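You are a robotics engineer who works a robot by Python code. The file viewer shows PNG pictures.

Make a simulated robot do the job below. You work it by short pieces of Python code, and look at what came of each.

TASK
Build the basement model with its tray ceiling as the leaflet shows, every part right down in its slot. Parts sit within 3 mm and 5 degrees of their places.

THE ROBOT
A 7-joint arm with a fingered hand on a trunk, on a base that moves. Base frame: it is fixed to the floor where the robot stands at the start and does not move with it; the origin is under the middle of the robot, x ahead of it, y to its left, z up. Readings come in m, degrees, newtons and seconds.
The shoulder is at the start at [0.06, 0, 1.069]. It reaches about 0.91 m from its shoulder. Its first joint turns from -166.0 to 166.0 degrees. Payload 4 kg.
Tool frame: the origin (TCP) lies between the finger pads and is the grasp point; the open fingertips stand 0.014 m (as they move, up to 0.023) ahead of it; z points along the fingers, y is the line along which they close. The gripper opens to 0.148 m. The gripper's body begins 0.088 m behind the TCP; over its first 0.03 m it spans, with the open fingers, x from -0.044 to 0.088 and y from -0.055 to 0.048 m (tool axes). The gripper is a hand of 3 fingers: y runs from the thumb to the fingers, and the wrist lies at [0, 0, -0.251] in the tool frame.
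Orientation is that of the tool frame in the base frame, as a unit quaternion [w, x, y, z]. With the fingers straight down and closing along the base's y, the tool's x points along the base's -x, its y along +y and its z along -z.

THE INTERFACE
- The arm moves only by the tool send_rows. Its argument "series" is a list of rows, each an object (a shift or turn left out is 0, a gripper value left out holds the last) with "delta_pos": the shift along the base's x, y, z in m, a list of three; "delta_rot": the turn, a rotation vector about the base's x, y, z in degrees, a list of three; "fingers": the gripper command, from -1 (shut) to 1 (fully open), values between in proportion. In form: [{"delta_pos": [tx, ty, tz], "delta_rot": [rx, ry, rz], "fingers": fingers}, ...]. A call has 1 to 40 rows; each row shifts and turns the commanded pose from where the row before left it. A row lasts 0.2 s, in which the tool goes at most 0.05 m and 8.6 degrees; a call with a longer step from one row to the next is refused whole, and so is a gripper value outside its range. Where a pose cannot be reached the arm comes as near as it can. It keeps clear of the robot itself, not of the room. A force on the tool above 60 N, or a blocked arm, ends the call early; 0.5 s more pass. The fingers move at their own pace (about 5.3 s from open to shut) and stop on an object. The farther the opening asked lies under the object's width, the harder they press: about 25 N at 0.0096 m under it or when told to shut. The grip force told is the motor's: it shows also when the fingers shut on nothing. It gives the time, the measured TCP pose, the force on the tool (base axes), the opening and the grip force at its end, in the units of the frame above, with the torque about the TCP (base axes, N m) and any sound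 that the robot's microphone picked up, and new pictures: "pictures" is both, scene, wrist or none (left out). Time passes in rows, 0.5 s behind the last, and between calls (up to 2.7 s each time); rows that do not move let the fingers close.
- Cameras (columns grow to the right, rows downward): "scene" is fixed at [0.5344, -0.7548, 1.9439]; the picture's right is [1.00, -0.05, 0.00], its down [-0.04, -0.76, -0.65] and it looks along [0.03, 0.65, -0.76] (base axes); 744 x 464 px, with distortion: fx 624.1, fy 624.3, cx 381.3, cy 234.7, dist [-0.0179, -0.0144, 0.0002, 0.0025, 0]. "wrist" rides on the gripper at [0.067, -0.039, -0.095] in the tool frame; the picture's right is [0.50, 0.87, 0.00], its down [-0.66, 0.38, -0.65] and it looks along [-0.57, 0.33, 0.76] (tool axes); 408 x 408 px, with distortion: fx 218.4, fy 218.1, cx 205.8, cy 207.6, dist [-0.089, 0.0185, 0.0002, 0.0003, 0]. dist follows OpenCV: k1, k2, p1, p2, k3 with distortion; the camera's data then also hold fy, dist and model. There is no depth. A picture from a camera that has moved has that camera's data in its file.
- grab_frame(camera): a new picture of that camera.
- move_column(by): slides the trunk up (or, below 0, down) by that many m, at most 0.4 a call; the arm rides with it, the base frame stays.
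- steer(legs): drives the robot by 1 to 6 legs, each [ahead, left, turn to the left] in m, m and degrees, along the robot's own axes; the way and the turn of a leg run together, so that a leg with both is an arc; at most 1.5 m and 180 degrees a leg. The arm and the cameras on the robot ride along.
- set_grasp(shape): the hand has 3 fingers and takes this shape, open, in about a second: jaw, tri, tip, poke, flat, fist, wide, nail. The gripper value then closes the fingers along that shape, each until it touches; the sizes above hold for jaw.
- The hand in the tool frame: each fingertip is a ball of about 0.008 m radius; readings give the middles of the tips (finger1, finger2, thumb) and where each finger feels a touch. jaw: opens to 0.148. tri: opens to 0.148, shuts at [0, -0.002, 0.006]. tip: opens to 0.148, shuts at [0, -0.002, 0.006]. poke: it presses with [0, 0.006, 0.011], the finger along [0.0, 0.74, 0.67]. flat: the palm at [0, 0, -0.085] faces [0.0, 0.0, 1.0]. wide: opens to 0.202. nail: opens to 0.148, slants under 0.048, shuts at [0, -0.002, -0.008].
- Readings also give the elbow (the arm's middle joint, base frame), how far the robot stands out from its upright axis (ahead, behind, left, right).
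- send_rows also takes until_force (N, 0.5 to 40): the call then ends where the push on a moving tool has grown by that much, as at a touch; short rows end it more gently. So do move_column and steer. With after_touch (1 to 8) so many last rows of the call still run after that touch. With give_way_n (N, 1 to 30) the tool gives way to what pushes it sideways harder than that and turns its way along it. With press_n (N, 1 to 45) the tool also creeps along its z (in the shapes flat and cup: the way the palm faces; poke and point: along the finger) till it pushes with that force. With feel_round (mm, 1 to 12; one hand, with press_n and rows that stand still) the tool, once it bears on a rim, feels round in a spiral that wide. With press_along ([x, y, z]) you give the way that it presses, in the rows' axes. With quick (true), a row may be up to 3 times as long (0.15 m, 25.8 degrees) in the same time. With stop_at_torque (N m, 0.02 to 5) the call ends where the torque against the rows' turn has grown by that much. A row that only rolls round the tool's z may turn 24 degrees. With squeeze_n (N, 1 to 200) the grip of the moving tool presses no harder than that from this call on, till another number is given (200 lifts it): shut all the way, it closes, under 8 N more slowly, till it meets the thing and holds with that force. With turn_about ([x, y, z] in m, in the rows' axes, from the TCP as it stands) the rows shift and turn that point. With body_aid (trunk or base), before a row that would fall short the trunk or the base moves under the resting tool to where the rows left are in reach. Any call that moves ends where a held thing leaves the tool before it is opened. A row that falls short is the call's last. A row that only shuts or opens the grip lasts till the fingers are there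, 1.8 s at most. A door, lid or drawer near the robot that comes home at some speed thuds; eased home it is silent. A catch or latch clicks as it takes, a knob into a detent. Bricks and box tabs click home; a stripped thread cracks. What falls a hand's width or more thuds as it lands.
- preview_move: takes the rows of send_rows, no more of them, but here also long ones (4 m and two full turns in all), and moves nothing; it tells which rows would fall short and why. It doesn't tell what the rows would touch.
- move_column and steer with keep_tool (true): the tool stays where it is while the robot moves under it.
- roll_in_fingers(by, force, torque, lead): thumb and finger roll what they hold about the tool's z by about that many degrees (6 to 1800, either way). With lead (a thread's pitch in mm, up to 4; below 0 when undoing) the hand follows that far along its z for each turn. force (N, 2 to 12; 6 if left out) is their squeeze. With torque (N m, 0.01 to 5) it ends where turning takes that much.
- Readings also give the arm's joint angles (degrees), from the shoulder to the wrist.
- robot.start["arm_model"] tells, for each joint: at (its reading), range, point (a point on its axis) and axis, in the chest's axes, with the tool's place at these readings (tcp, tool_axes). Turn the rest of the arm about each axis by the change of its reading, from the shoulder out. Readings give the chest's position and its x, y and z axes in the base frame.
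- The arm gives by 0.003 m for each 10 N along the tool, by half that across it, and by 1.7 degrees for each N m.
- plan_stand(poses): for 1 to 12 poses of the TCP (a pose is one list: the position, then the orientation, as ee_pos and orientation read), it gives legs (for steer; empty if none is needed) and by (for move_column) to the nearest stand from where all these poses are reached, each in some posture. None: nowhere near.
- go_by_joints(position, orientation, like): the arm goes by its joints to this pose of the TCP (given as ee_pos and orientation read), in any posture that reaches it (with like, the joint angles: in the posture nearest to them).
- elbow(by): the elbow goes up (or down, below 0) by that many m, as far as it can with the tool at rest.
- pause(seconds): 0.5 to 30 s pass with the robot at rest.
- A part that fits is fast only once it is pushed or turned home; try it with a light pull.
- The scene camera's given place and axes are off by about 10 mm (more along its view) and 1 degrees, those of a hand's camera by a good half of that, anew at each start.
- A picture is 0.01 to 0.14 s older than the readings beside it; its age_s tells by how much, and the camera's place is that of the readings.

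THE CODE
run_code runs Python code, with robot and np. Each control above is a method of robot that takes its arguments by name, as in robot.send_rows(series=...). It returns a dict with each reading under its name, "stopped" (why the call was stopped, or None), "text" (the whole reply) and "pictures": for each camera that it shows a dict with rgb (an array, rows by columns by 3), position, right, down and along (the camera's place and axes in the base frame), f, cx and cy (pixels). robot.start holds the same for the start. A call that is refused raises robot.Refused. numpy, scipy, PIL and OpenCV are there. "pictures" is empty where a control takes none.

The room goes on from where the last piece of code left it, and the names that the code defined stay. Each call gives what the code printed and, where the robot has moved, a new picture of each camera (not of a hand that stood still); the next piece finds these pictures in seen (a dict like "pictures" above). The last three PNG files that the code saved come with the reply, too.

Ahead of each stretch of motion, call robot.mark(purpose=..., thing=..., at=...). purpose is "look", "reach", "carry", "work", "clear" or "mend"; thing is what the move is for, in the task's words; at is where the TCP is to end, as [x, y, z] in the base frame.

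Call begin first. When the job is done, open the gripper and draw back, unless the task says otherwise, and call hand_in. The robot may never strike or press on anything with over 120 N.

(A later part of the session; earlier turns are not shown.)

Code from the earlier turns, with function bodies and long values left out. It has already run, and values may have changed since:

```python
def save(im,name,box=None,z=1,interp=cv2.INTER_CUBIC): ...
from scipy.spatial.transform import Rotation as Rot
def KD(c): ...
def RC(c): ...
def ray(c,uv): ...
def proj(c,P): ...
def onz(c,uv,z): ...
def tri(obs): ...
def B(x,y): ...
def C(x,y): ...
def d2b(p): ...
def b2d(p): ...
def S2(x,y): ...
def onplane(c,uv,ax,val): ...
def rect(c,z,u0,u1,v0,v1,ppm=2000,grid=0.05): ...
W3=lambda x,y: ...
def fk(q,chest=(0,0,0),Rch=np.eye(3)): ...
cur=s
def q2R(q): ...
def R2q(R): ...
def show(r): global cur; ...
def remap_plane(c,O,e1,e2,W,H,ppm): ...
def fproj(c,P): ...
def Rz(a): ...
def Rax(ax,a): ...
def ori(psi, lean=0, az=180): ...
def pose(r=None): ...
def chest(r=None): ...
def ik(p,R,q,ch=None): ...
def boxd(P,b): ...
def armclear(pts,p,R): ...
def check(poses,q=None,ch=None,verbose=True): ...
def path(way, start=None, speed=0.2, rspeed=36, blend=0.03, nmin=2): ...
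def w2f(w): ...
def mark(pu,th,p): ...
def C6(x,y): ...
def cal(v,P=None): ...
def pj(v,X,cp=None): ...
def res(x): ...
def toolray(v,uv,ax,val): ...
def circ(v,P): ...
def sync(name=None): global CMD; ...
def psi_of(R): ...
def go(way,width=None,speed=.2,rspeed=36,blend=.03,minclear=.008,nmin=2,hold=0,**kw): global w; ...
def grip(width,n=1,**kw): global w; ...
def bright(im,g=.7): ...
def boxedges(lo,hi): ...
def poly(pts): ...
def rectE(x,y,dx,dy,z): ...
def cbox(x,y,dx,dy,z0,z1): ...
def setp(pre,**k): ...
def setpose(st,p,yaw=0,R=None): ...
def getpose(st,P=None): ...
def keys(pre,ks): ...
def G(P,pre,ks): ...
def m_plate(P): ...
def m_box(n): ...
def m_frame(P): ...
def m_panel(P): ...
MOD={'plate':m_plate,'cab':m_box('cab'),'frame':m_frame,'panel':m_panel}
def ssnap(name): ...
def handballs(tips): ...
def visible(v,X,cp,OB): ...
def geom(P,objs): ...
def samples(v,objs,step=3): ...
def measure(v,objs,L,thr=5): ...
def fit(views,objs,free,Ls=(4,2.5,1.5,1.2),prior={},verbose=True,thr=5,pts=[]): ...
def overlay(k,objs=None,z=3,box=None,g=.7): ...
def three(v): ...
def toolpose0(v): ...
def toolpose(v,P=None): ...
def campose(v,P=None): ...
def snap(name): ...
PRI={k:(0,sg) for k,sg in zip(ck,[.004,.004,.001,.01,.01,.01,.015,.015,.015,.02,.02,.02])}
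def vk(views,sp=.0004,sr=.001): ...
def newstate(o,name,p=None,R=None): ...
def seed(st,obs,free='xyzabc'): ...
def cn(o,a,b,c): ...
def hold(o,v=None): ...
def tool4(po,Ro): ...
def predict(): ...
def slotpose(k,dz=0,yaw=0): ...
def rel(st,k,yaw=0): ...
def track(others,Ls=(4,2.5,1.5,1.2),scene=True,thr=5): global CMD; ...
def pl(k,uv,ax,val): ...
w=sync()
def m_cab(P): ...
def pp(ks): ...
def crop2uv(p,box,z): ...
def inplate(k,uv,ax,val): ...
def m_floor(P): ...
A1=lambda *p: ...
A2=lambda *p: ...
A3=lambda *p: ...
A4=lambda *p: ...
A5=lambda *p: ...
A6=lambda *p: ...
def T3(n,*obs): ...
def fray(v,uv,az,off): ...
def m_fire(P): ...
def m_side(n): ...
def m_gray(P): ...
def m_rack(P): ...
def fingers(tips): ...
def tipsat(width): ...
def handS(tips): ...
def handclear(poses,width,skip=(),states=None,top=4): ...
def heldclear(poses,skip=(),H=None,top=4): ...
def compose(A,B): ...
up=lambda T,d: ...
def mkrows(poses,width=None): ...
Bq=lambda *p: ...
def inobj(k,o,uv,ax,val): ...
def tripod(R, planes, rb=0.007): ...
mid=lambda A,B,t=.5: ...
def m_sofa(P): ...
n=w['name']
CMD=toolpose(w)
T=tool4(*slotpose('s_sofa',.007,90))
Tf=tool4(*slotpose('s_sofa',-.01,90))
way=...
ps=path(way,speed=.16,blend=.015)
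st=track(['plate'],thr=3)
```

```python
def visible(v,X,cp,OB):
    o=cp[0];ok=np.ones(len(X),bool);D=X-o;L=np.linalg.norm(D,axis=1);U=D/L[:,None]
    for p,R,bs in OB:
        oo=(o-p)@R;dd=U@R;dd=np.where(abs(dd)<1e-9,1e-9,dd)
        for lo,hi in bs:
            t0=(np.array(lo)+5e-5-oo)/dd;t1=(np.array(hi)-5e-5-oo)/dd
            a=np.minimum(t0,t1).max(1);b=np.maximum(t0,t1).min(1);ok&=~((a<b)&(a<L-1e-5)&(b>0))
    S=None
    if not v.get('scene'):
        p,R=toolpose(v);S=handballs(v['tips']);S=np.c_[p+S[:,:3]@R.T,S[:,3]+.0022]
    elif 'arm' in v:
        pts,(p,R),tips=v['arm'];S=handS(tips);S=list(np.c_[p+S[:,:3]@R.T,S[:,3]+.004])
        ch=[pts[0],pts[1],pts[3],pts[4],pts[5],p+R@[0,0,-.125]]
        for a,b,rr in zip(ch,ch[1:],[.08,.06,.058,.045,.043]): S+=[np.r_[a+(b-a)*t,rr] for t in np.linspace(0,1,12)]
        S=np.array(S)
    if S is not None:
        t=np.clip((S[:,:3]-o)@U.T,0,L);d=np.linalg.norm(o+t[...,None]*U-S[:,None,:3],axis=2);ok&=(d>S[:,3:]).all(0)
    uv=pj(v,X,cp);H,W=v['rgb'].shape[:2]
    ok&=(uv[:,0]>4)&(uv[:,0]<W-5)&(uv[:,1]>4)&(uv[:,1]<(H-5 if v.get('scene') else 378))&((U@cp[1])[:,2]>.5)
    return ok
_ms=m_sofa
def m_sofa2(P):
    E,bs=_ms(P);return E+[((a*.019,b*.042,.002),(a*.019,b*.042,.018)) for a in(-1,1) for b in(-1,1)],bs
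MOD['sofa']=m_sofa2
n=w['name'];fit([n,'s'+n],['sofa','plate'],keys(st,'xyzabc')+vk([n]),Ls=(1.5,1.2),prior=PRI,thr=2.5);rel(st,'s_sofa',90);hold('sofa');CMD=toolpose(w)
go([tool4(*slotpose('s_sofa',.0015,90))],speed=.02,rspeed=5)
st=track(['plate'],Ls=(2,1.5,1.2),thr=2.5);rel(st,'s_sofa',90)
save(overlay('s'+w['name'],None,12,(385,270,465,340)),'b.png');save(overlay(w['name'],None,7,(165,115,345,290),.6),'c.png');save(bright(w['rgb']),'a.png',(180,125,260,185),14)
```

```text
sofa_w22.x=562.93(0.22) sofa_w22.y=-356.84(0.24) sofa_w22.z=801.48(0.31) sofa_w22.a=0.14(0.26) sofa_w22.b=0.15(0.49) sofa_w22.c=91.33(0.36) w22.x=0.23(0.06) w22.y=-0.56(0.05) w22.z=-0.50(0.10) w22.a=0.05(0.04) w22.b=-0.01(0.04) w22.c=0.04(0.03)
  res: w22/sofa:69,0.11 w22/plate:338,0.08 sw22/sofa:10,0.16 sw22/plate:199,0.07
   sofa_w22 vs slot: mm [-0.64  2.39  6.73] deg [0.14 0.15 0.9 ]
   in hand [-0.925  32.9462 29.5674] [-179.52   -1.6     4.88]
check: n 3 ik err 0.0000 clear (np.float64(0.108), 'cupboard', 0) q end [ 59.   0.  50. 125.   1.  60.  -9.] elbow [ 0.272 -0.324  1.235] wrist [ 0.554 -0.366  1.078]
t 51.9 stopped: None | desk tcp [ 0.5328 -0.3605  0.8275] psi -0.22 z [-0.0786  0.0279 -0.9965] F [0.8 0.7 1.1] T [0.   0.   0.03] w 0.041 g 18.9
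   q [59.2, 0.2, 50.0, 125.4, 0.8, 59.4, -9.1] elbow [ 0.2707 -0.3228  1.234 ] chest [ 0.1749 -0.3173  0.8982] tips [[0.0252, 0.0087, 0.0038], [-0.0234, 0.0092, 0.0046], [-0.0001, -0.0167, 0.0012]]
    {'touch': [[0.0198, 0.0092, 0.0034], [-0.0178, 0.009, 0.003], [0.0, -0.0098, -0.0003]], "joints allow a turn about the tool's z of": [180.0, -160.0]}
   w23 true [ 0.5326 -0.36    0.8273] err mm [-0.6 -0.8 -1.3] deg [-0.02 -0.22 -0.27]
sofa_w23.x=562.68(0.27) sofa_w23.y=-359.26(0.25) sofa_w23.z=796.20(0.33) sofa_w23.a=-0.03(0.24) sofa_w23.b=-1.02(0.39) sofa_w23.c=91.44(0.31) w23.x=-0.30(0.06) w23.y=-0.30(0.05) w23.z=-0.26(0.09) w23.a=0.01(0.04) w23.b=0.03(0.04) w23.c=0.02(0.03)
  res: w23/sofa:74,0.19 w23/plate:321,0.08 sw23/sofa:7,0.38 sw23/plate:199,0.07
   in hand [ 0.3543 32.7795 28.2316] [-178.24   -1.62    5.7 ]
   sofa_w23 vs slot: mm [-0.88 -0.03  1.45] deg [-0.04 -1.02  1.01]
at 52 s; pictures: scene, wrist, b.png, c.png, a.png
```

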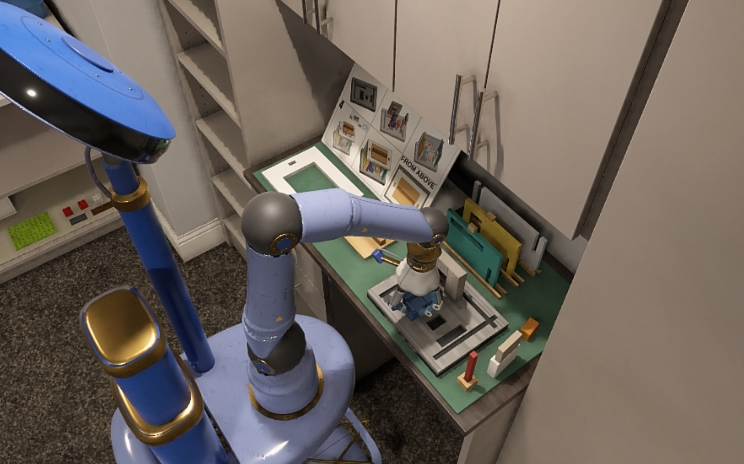

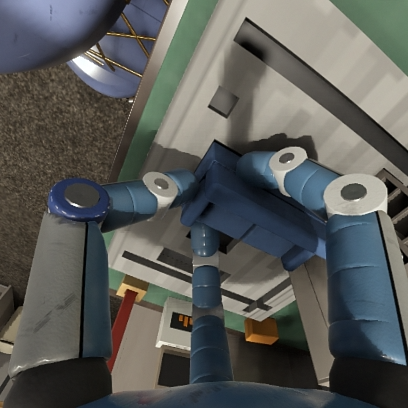

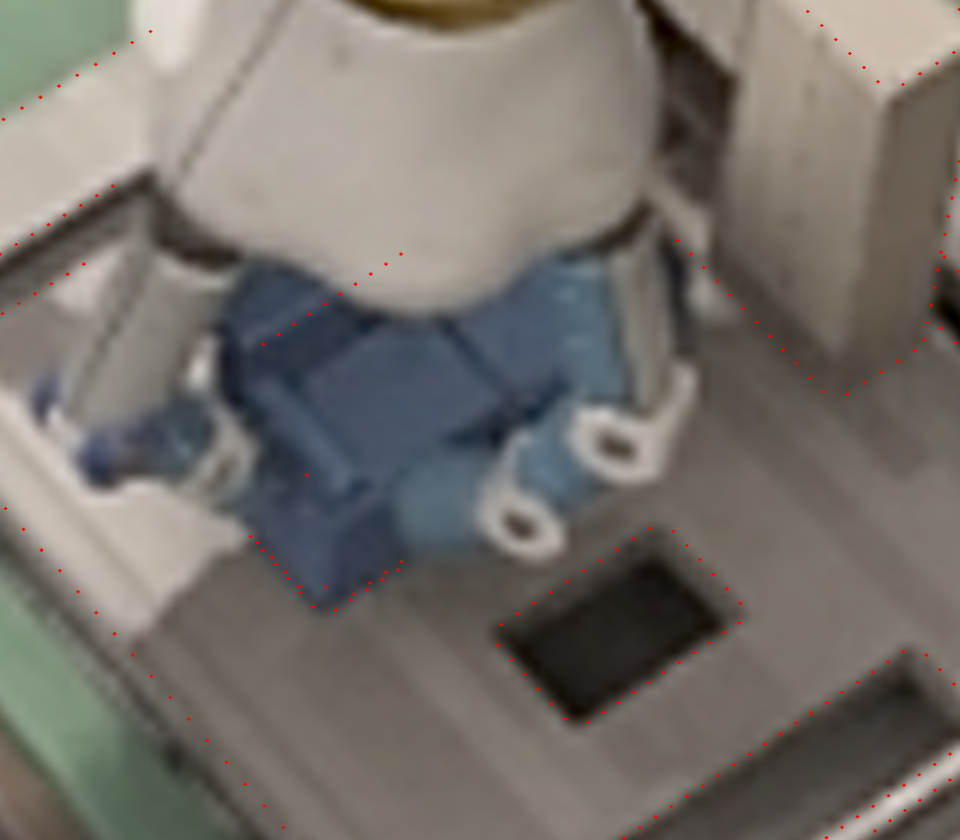

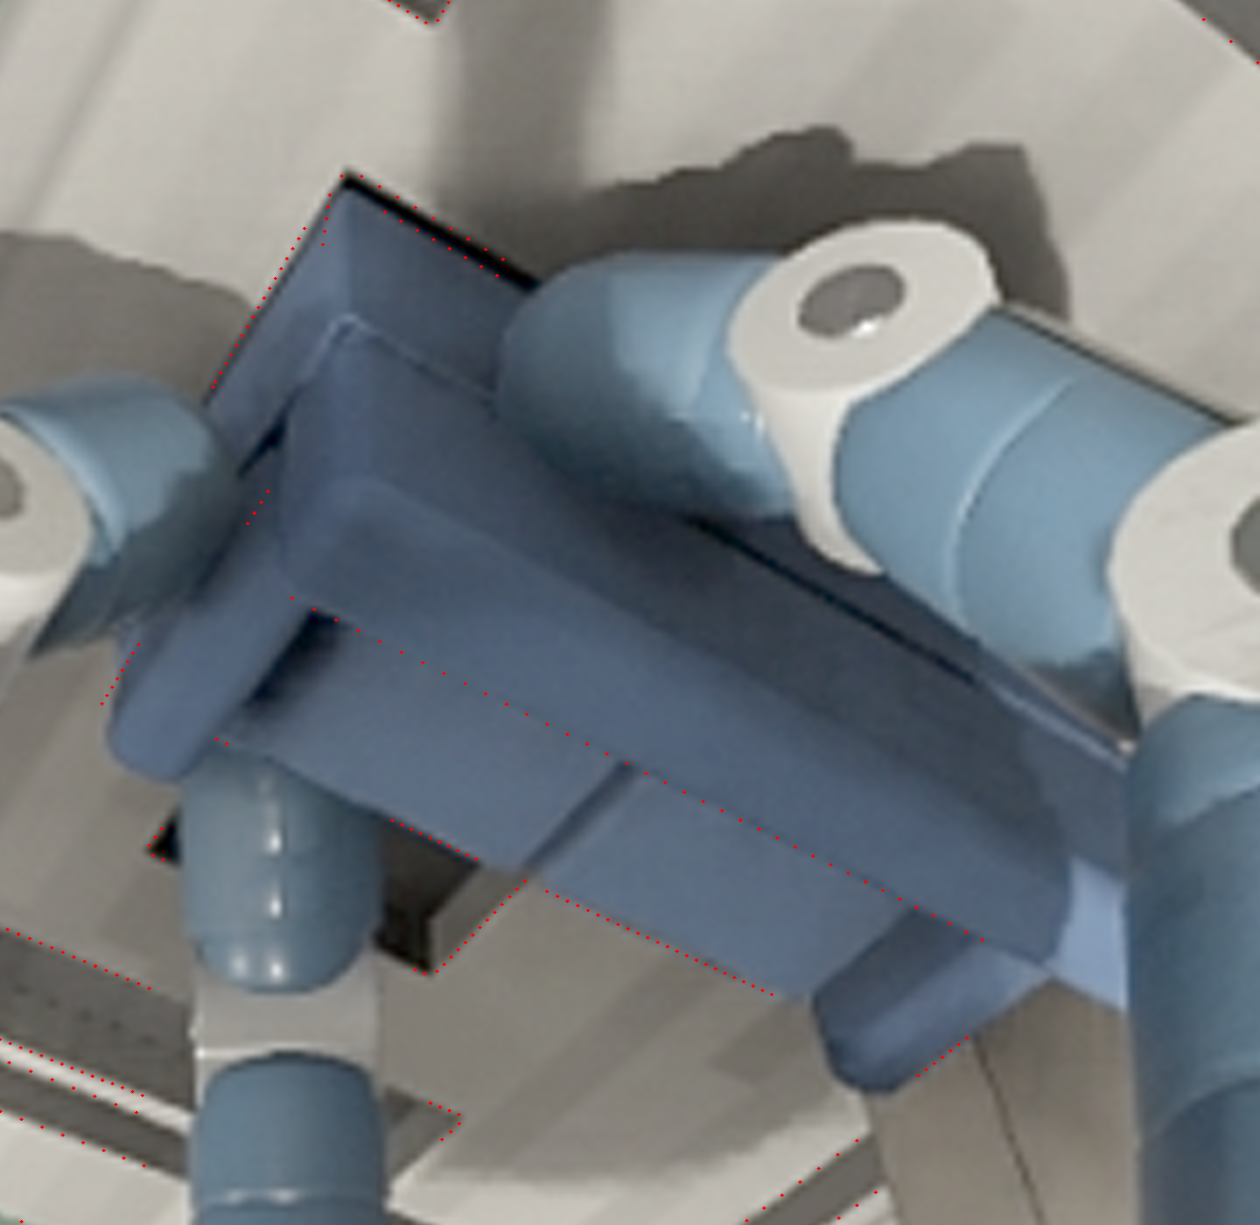

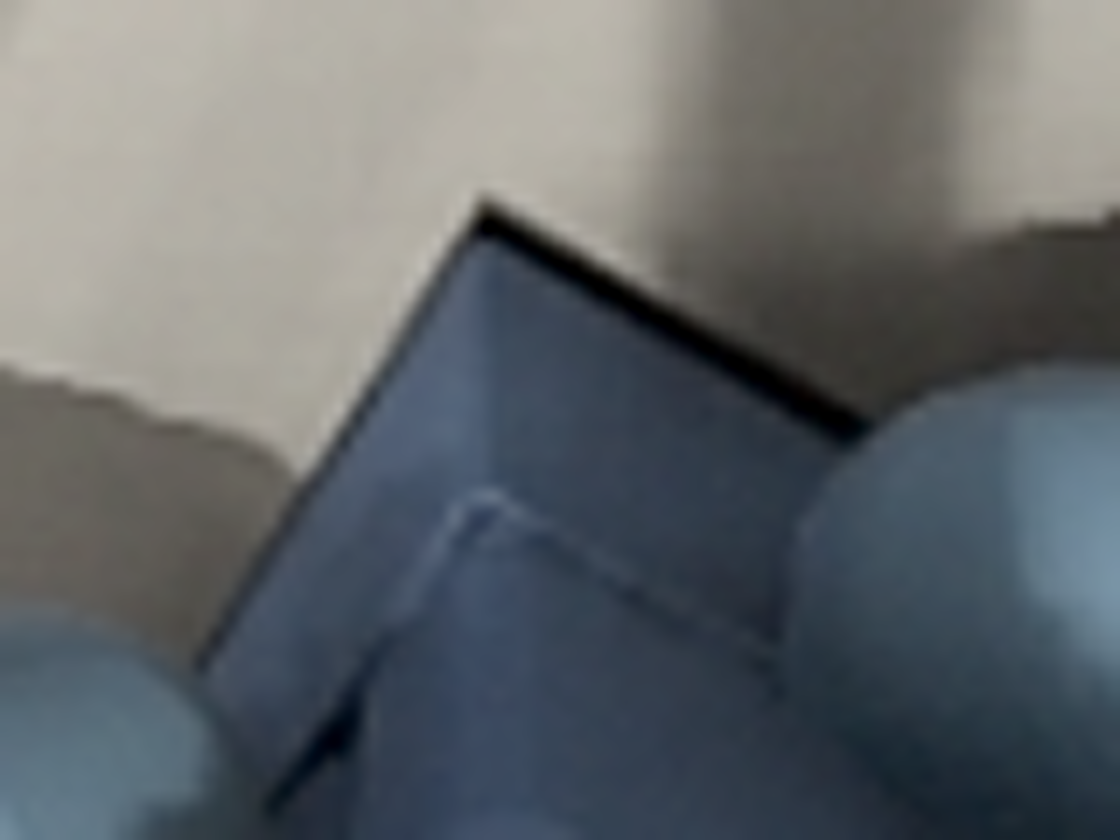

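```python
def about(T,piv,rv,d=(0,0,0)):
    Q=Rot.from_rotvec(np.radians(rv)).as_matrix();return piv+Q@(T[0]-piv)+d,Q@T[1]
po,Ro=getpose(st);piv=po+Ro@[0,.042,0]
way=[about(CMD,piv,[0,-1.6,-.5],[0,.0005,.0002]),about(CMD,piv,[0,-1.6,-.5],[0,.0005,-.005]),about(CMD,piv,[0,.6,-.5],[0,.0005,-.0095]),about(CMD,piv,[0,.6,-.5],[0,.0005,-.013])]
go(way,speed=.01,rspeed=4,blend=.0004,until_force=4)
st=track(['plate'],Ls=(4,2,1.5,1.2),thr=2.5);rel(st,'s_sofa',90)
save(overlay('s'+w['name'],None,12,(385,270,465,340)),'b.png');save(overlay(w['name'],None,7,(165,115,345,290),.6),'c.png')
```

```text
check: n 11 ik err 0.0001 clear (np.float64(0.114), 'handleR', 0) q end [ 59.   3.  51. 126.  -1.  57.  -6.] elbow [ 0.28  -0.336  1.233] wrist [ 0.556 -0.367  1.063]
t 53.8 stopped: stopped in row 7: the force on the tool changed by as much as was asked; the commanded pose now lies on the row's line, as far along as the tool got | desk tcp [ 0.5314 -0.3596  0.8245] psi -0.65 z [-0.0545  0.0298 -0.9981] F [1.7 1.7 0.8] T [-0.   -0.06  0.06] w 0.0404 g 19.1
   q [59.5, -1.6, 49.2, 127.1, 2.8, 57.4, -10.9] elbow [ 0.2656 -0.3151  1.2359] chest [ 0.1752 -0.3173  0.8982] tips [[0.025, 0.0097, 0.0037], [-0.0231, 0.0091, 0.0037], [-0.0001, -0.0167, 0.0012]]
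    {'touch': [[0.0199, 0.01, 0.004], [-0.0175, 0.0087, 0.003], [0.0001, -0.0115, 0.0013]], "joints allow a turn about the tool's z of": [180.0, -160.0], 'stopped in row 7': "the force on the tool changed by as much as was asked; the commanded pose now lies on the row's line, as far along as the tool got"}
   w24 true [ 0.5313 -0.3594  0.8246] err mm [-1.3  0.5 10.8] deg [ 0.07 -2.08  0.01]
sofa_w24.x=563.45(0.51) sofa_w24.y=-359.82(0.53) sofa_w24.z=795.26(0.54) sofa_w24.a=-0.89(0.34) sofa_w24.b=-3.87(0.53) sofa_w24.c=89.94(0.38) w24.x=-0.32(0.06) w24.y=-0.59(0.05) w24.z=0.19(0.09) w24.a=0.01(0.04) w24.b=-0.02(0.04) w24.c=0.05(0.03)
  res: w24/sofa:61,0.16 w24/plate:327,0.09 sw24/sofa:4,0.17 sw24/plate:197,0.08
   in hand [-0.3228 34.0493 27.7067] [-179.19   -2.54    7.07]
   sofa_w24 vs slot: mm [-0.11 -0.59  0.52] deg [-0.88 -3.87 -0.46]
at 54 s; pictures: scene, wrist, b.png, c.png
```

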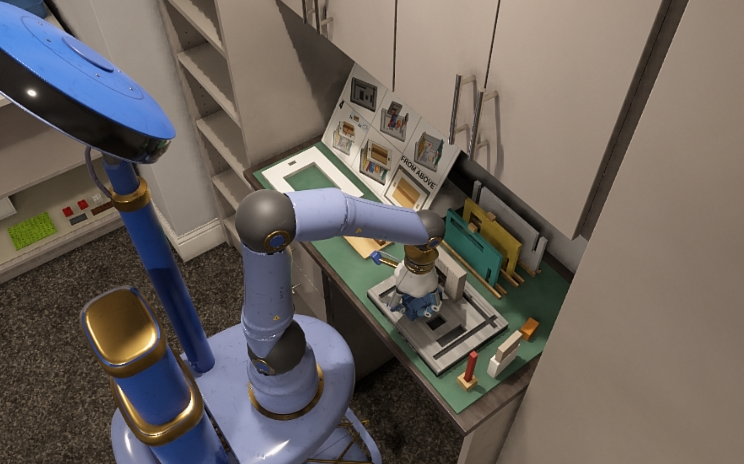

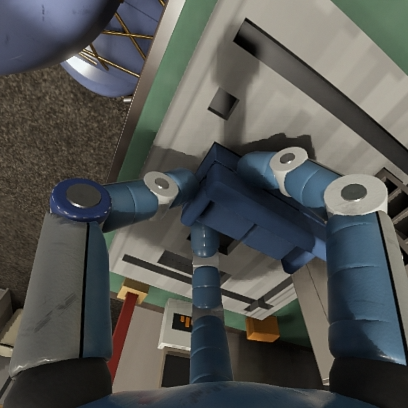

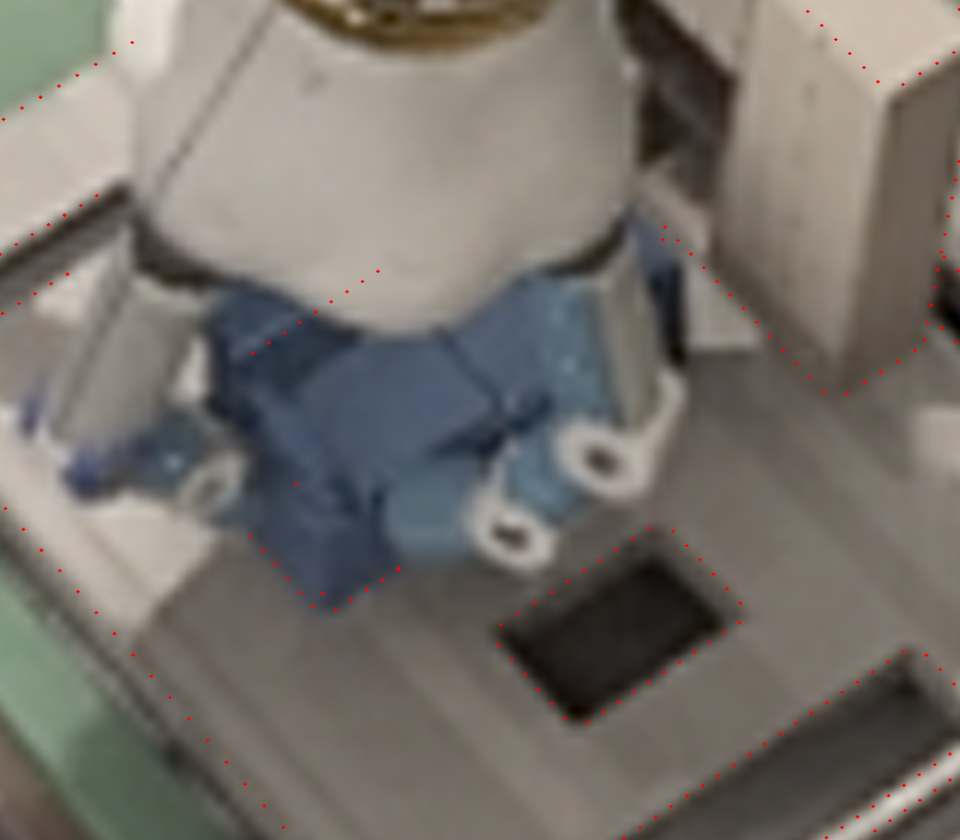

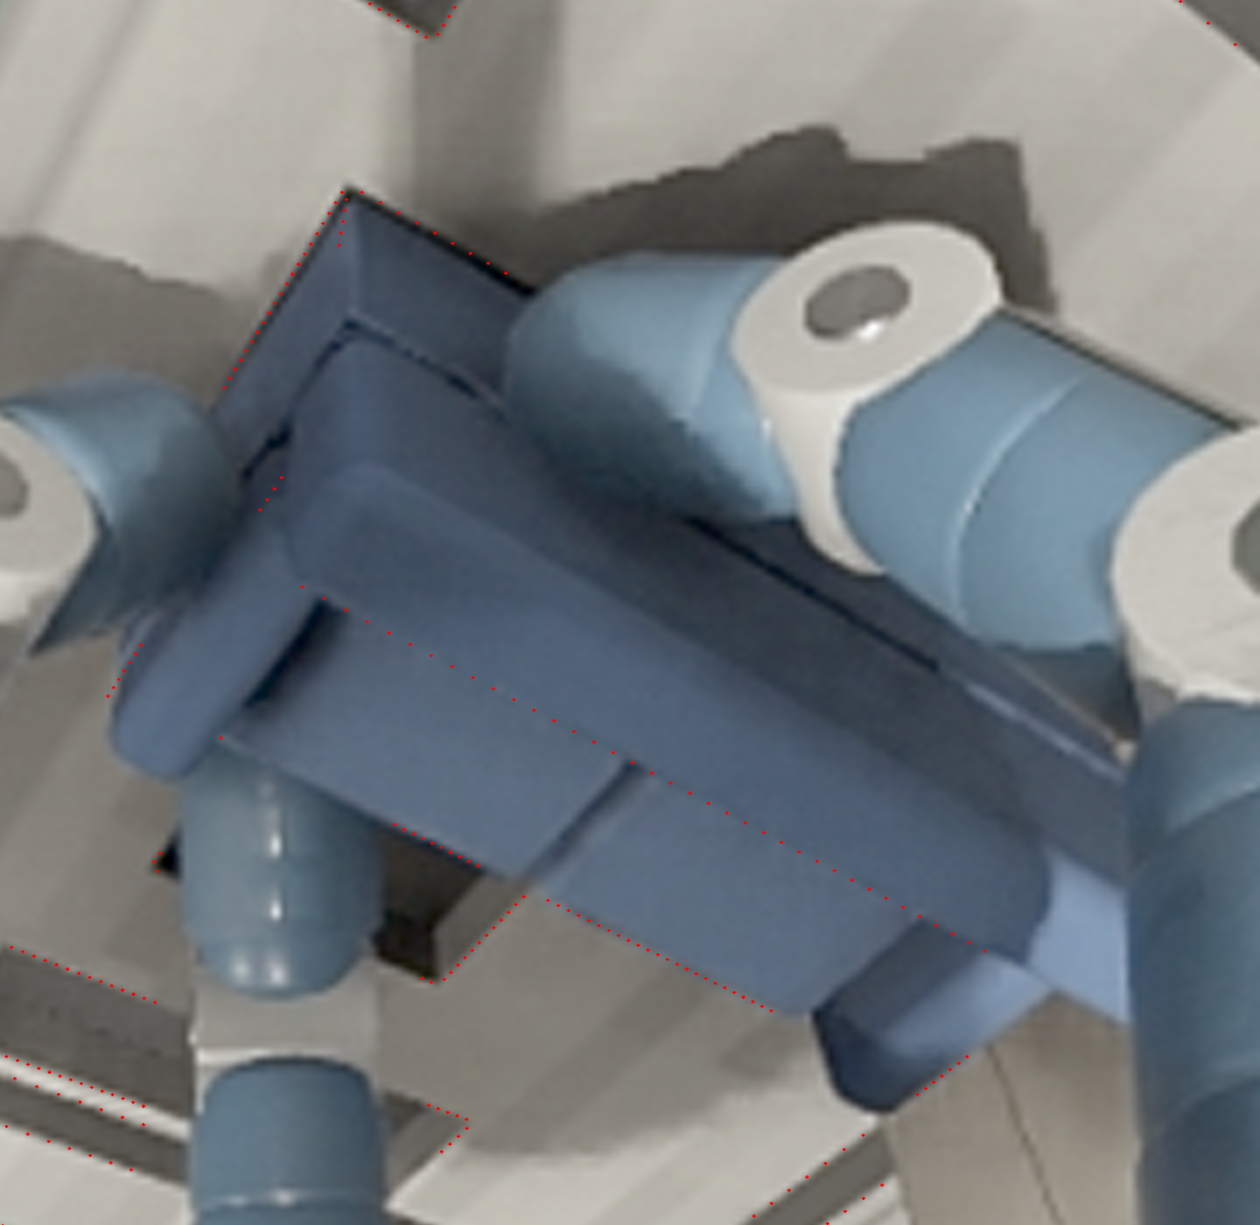

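```python
po,Ro=getpose(st);piv=po+Ro@[0,.042,.002]
way=[about(CMD,piv,[0,0,1.1],[.0003,.0002,0]),about(CMD,piv,[.4,2.6,1.1],[.0003,.0002,-.0025]),about(CMD,piv,[.4,3,1.1],[.0005,.0002,-.011])]
go(way,speed=.01,rspeed=4,blend=.0004,until_force=5)
st=track(['plate'],Ls=(4,2,1.5,1.2),thr=2.5);rel(st,'s_sofa',90)
save(overlay('s'+w['name'],None,12,(385,270,465,340)),'b.png');save(overlay(w['name'],None,7,(165,115,345,290),.6),'c.png')
```

```text
check: n 11 ik err 0.0001 clear (np.float64(0.113), 'handleR', 5) q end [ 58.   4.  50. 125.  -2.  58.  -6.] elbow [ 0.284 -0.342  1.233] wrist [ 0.56  -0.369  1.062]
t 56.6 stopped: stopped in row 11: the force on the tool changed by as much as was asked; the commanded pose now lies on the row's line, as far along as the tool got | desk tcp [ 0.5315 -0.3597  0.8164] psi 0.71 z [-0.1123  0.0385 -0.9929] F [0.1 0.9 1. ] T [ 0.03 -0.02  0.03] w 0.0406 g 18.2
   q [57.9, 3.5, 50.0, 125.2, -1.7, 59.2, -7.2] elbow [ 0.2822 -0.3417  1.2327] chest [ 0.175  -0.3174  0.8982] tips [[0.0238, 0.0106, 0.0038], [-0.0246, 0.0092, 0.003], [-0.0001, -0.0167, 0.0012]]
    {'touch': [[0.019, 0.01, 0.0031], [-0.0191, 0.0083, 0.0035], [-0.0002, -0.0108, 0.0004]], "joints allow a turn about the tool's z of": [180.0, -230.0], 'stopped in row 11': "the force on the tool changed by as much as was asked; the commanded pose now lies on the row's line, as far along as the tool got"}
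   w25 true [ 0.5319 -0.3595  0.8162] err mm [-1.1  0.3  3. ] deg [0.08 0.21 0.21]
sofa_w25.x=563.22(0.56) sofa_w25.y=-358.04(0.63) sofa_w25.z=786.29(0.62) sofa_w25.a=1.51(0.47) sofa_w25.b=-1.54(0.58) sofa_w25.c=91.30(0.42) w25.x=0.19(0.06) w25.y=-0.43(0.04) w25.z=0.52(0.09) w25.a=-0.01(0.04) w25.b=-0.04(0.04) w25.c=0.03(0.03)
  res: w25/sofa:65,0.17 w25/plate:306,0.10 sw25/sofa:3,0.09 sw25/plate:201,0.07
   in hand [ 0.4602 34.2869 26.8762] [-179.22   -0.66    7.91]
   sofa_w25 vs slot: mm [-0.34  1.2  -8.46] deg [ 1.5  -1.55  0.85]
at 57 s; pictures: scene, wrist, b.png, c.png
```

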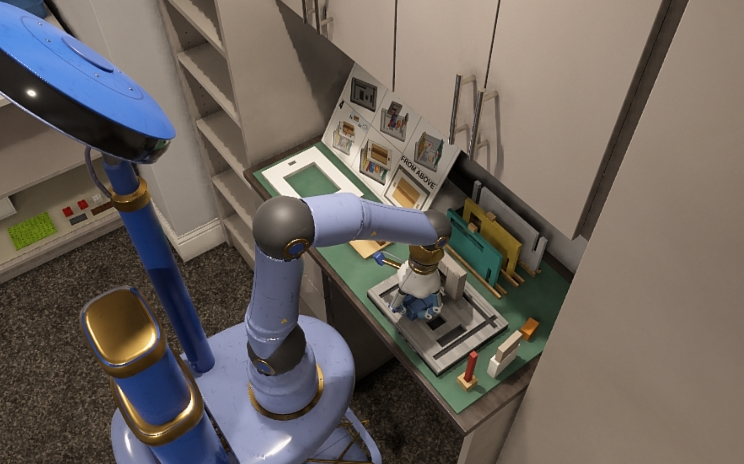

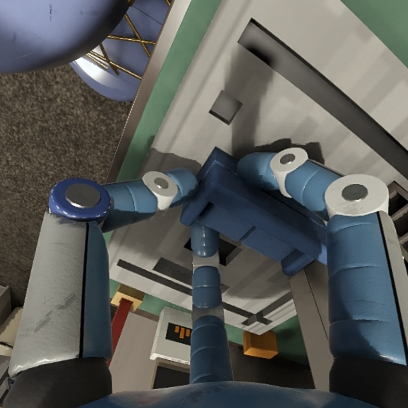

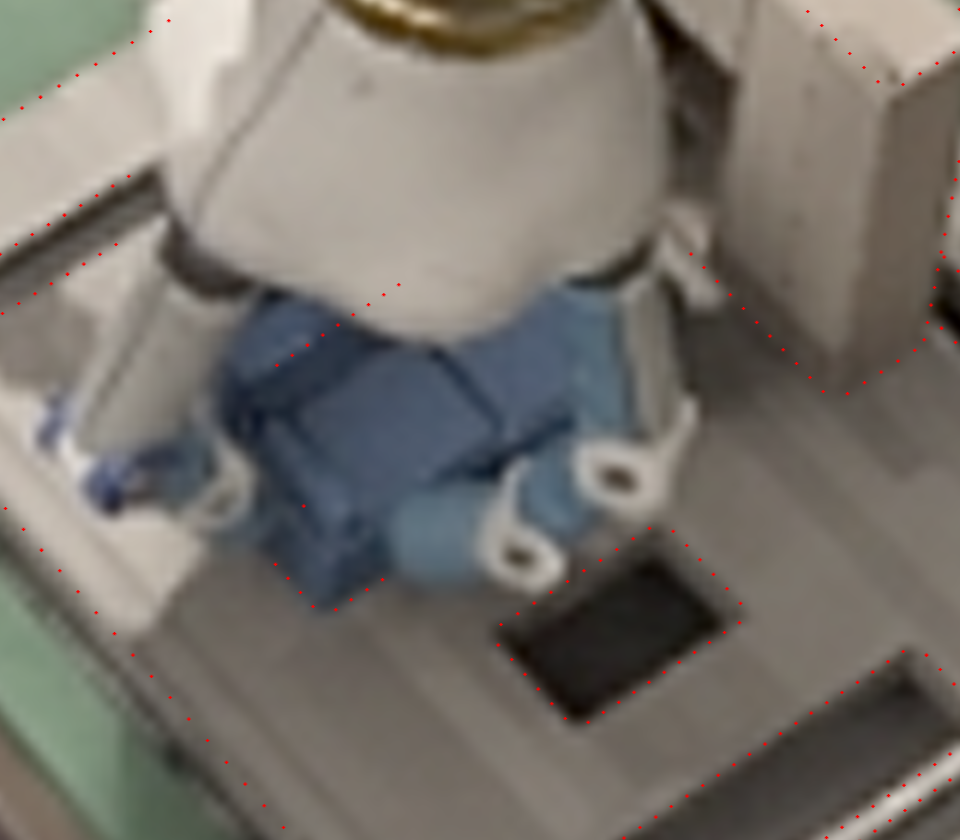

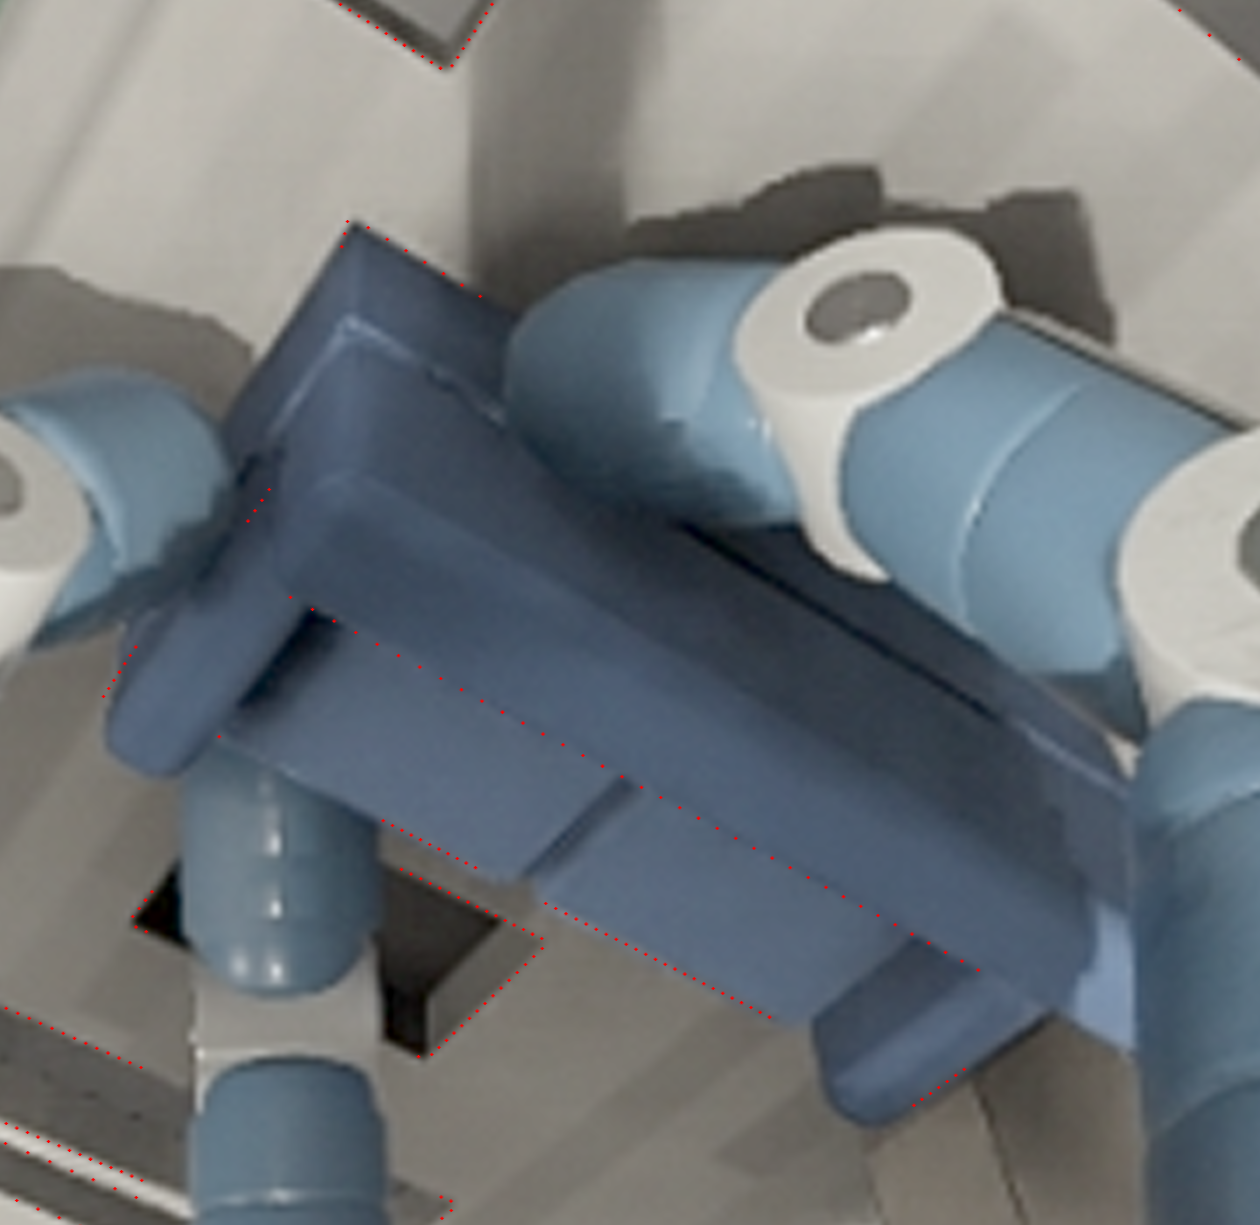

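```python
mark('clear','sofa',CMD[0]+[0,0,.04])
newstate('sofa','sofaF',*slotpose('s_sofa',-.01,90))
grip(.06,n=0)
n=w['name'];ssnap('s'+n);fit([n,'s'+n],['sofa','plate'],keys('sofaF','xyzabc')+vk([n]),Ls=(2,1.5,1.2),prior=PRI,thr=2.5);rel('sofaF','s_sofa',90)
setpose('sofaF',slotpose('s_sofa',-.01)[0],90.42)
save(overlay(n,None,7,(165,115,345,290),.6),'c.png')
CMD=toolpose(w)
for lean in(0,4):
    GT=(np.array([0,.0063,.0275]),ori(90,lean,90));Tg=compose(getpose('tab0'),GT)
    handclear([Tg],.052,['tab']);handclear([compose(slotpose('s_tab',-.01),GT)],.042,['tab'])
way=[(CMD[0]+[0,0,.04],CMD[1]),([.55,-.44,.895],ori(30)),([.68,-.495,.895],ori(95,3,104)),up(Tg,.05),up(Tg,.025)]
ps=path(way,rspeed=40,blend=.015);check(ps);handclear(ps,.06,top=7)
```

```text
t 57.8 stopped: None | desk tcp [ 0.5315 -0.3597  0.8161] psi 0.55 z [-0.1113  0.0369 -0.9931] F [-0.4  0.6  0.1] T [-0.   -0.02  0.03] w 0.0588 g 0.0
   q [57.9, 3.6, 50.0, 125.1, -1.8, 59.2, -7.0] elbow [ 0.2822 -0.3417  1.2327] chest [ 0.175  -0.3174  0.8982] tips [[0.0324, 0.0176, 0.0058], [-0.0328, 0.0187, 0.0059], [-0.0002, -0.0367, 0.0064]]
    {'mean force': [-0.15, -0.2, 0.77], "joints allow a turn about the tool's z of": [180.0, -230.0]}
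   w26 true [ 0.532  -0.3597  0.8166]
sofaF.x=563.62(0.41) sofaF.y=-358.17(0.44) sofaF.z=786.26(0.48) sofaF.a=1.41(0.28) sofaF.b=-0.18(0.41) sofaF.c=90.77(0.33) w26.x=0.19(0.05) w26.y=-0.25(0.05) w26.z=-0.10(0.09) w26.a=0.02(0.04) w26.b=-0.01(0.04) w26.c=0.06(0.03)
  res: w26/sofa:89,0.10 w26/plate:340,0.09 sw26/sofa:9,0.40 sw26/plate:198,0.07
   sofaF vs slot: mm [ 0.05  1.07 -8.49] deg [ 1.41 -0.18  0.34]
   hand clear mm [('plate', (8.6, 0, 21)), ('wallR', (11.0, 0)), ('mat', (13.9, 0)), ('fire', (17.7, 0, 73))]
   hand clear mm [('sofa', (-2.8, 0, 39)), ('cab', (3.4, 0, 31)), ('plate', (3.5, 0, 23)), ('mat', (27.2, 0))]
   hand clear mm [('plate', (8.2, 0, 20)), ('mat', (12.8, 0)), ('fire', (15.7, 0, 73)), ('wallR', (17.9, 0))]
   hand clear mm [('sofa', (-4.3, 0, 39)), ('plate', (2.5, 0, 23)), ('cab', (3.4, 0, 31)), ('mat', (26.3, 0))]
check: n 17 ik err 0.0000 clear (np.float64(0.014), 'wallR', 16) q end [  52.   38.   46.   82.  -32.   70. -106.] elbow [ 0.397 -0.481  1.147] wrist [ 0.713 -0.515  1.074]
   hand clear mm [('sofa', (5.9, 0, 23)), ('wallR', (17.2, 16)), ('plate', (17.4, 0, 47)), ('tab', (17.6, 16, 47)), ('fire', (26.9, 16, 15)), ('mat', (37.6, 16)), ('cab', (40.5, 9, 18))]
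at 58 s; pictures: scene, wrist, c.png
```

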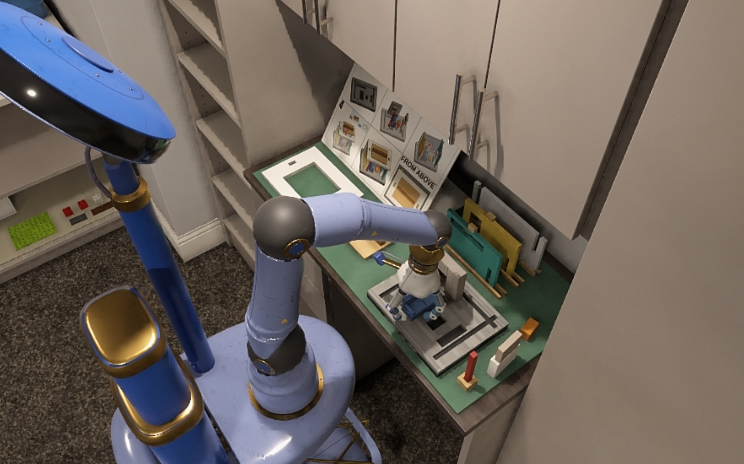

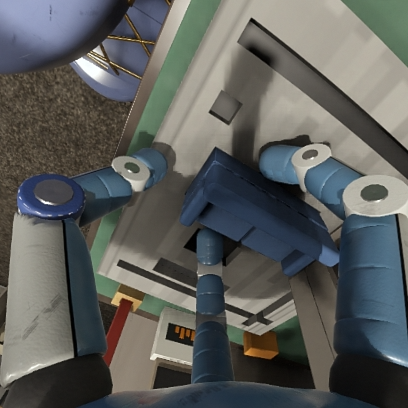

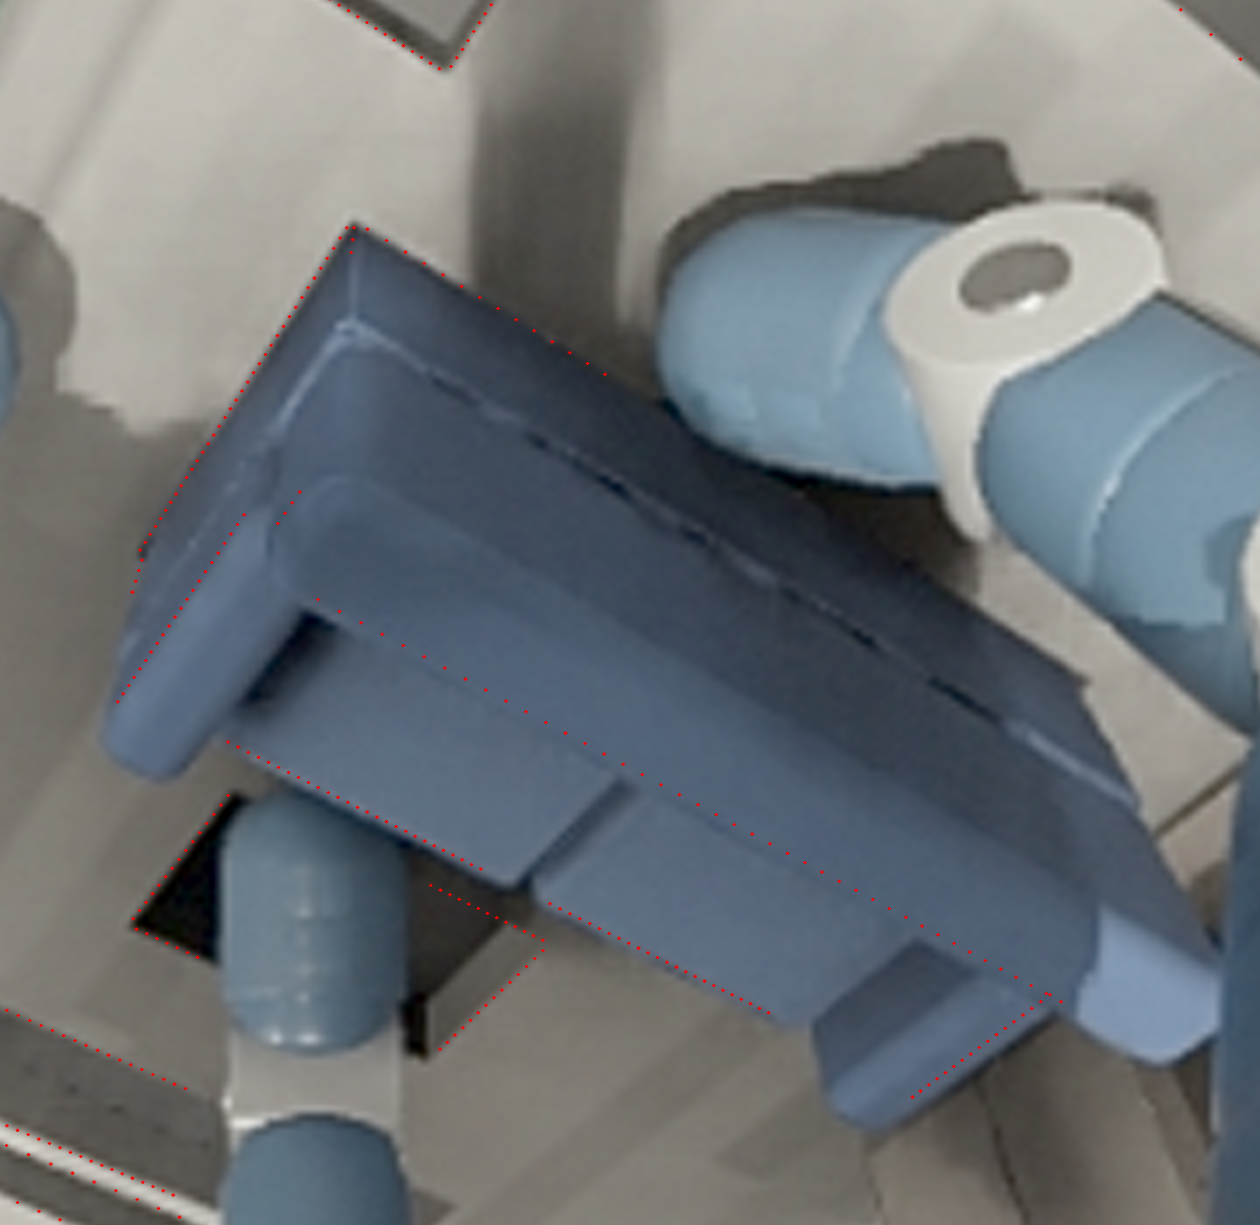

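```python
GT=(np.array([0,.0063,.0275]),ori(90,3,90));Tg=compose(getpose('tab0'),GT)
for d in(-.01,-.006,-.004): handclear([compose(slotpose('s_tab',d),GT)],.04,['tab'])
way=[(CMD[0]+[0,0,.04],CMD[1]),([.57,-.44,.885],ori(35)),([.68,-.495,.885],ori(90,3,104)),up(Tg,.05),up(Tg,.025)]
ps=path(way,rspeed=40,blend=.015);handclear(ps[3:],.06,top=7)
mark('reach','coffee table',Tg[0])
go(way,width={6:.052},rspeed=40,blend=.015)
n=w['name'];ssnap('s'+n)
fit(['w18','w19',n,'s0'],['tab','plate'],keys('tab0','xyzc')+keys('tab','dx dy h')+vk([n]),Ls=(2.5,1.5,1.2),prior=PRI)
save(overlay(n),'a.png')
```

```text
hand clear mm [('sofa', (-3.6, 0, 39)), ('plate', (2.8, 0, 23)), ('cab', (4.1, 0, 31)), ('mat', (26.5, 0))]
   hand clear mm [('sofa', (-1.8, 0, 41)), ('cab', (4.1, 0, 31)), ('plate', (6.8, 0, 23)), ('mat', (30.5, 0))]
   hand clear mm [('sofa', (-0.7, 0, 42)), ('cab', (4.1, 0, 31)), ('plate', (8.8, 0, 23)), ('mat', (32.5, 0))]
   hand clear mm [('wallR', (16.2, 13)), ('tab', (17.9, 13, 47)), ('plate', (19.8, 13, 23)), ('sofa', (23.7, 0, 23)), ('fire', (24.2, 9, 68)), ('cab', (31.4, 6, 15)), ('mat', (37.9, 13))]
check: n 17 ik err 0.0000 clear (np.float64(0.012), 'wallR', 16) q end [  54.   40.   48.   81.  -33.   72. -106.] elbow [ 0.397 -0.488  1.142] wrist [ 0.714 -0.52   1.074]
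t 61.7 stopped: None | desk tcp [ 0.7169 -0.5333  0.8237] psi 103.82 z [ 0.015  -0.0553 -0.9984] F [ 0.1 -0.2  0.3] T [ 0.01  0.01 -0.01] w 0.0511 g 0.1
   q [52.8, 39.0, 46.8, 81.5, -32.1, 71.0, -106.0] elbow [ 0.3974 -0.4855  1.1425] chest [ 0.175  -0.3174  0.8981] tips [[0.0292, 0.0172, 0.006], [-0.0296, 0.0169, 0.0067], [-0.0001, -0.0328, 0.006]]
    {"joints allow a turn about the tool's z of": [330.0, -80.0]}
   w27 true [ 0.7167 -0.5329  0.8238] err mm [-0.2 -0.7 -0.1] deg [-0.21 -0.11 -0.18]
tab0.x=718.56(0.14) tab0.y=-538.35(0.10) tab0.z=771.20(0.42) tab0.c=14.17(0.28) tab.dx=38.73(0.22) tab.dy=23.38(0.12) tab.h=28.16(0.45) w27.x=-0.08(0.16) w27.y=0.02(0.15) w27.z=-0.26(0.23) w27.a=0.00(0.06) w27.b=-0.01(0.06) w27.c=0.02(0.05)
  res: w18/tab:34,0.09 w18/plate:142,0.10 w19/tab:47,0.13 w19/plate:2,0.38 w27/tab:76,0.06 w27/plate:39,0.11 s0/tab:13,0.19 s0/plate:315,0.06
at 62 s; pictures: scene, wrist, a.png
```

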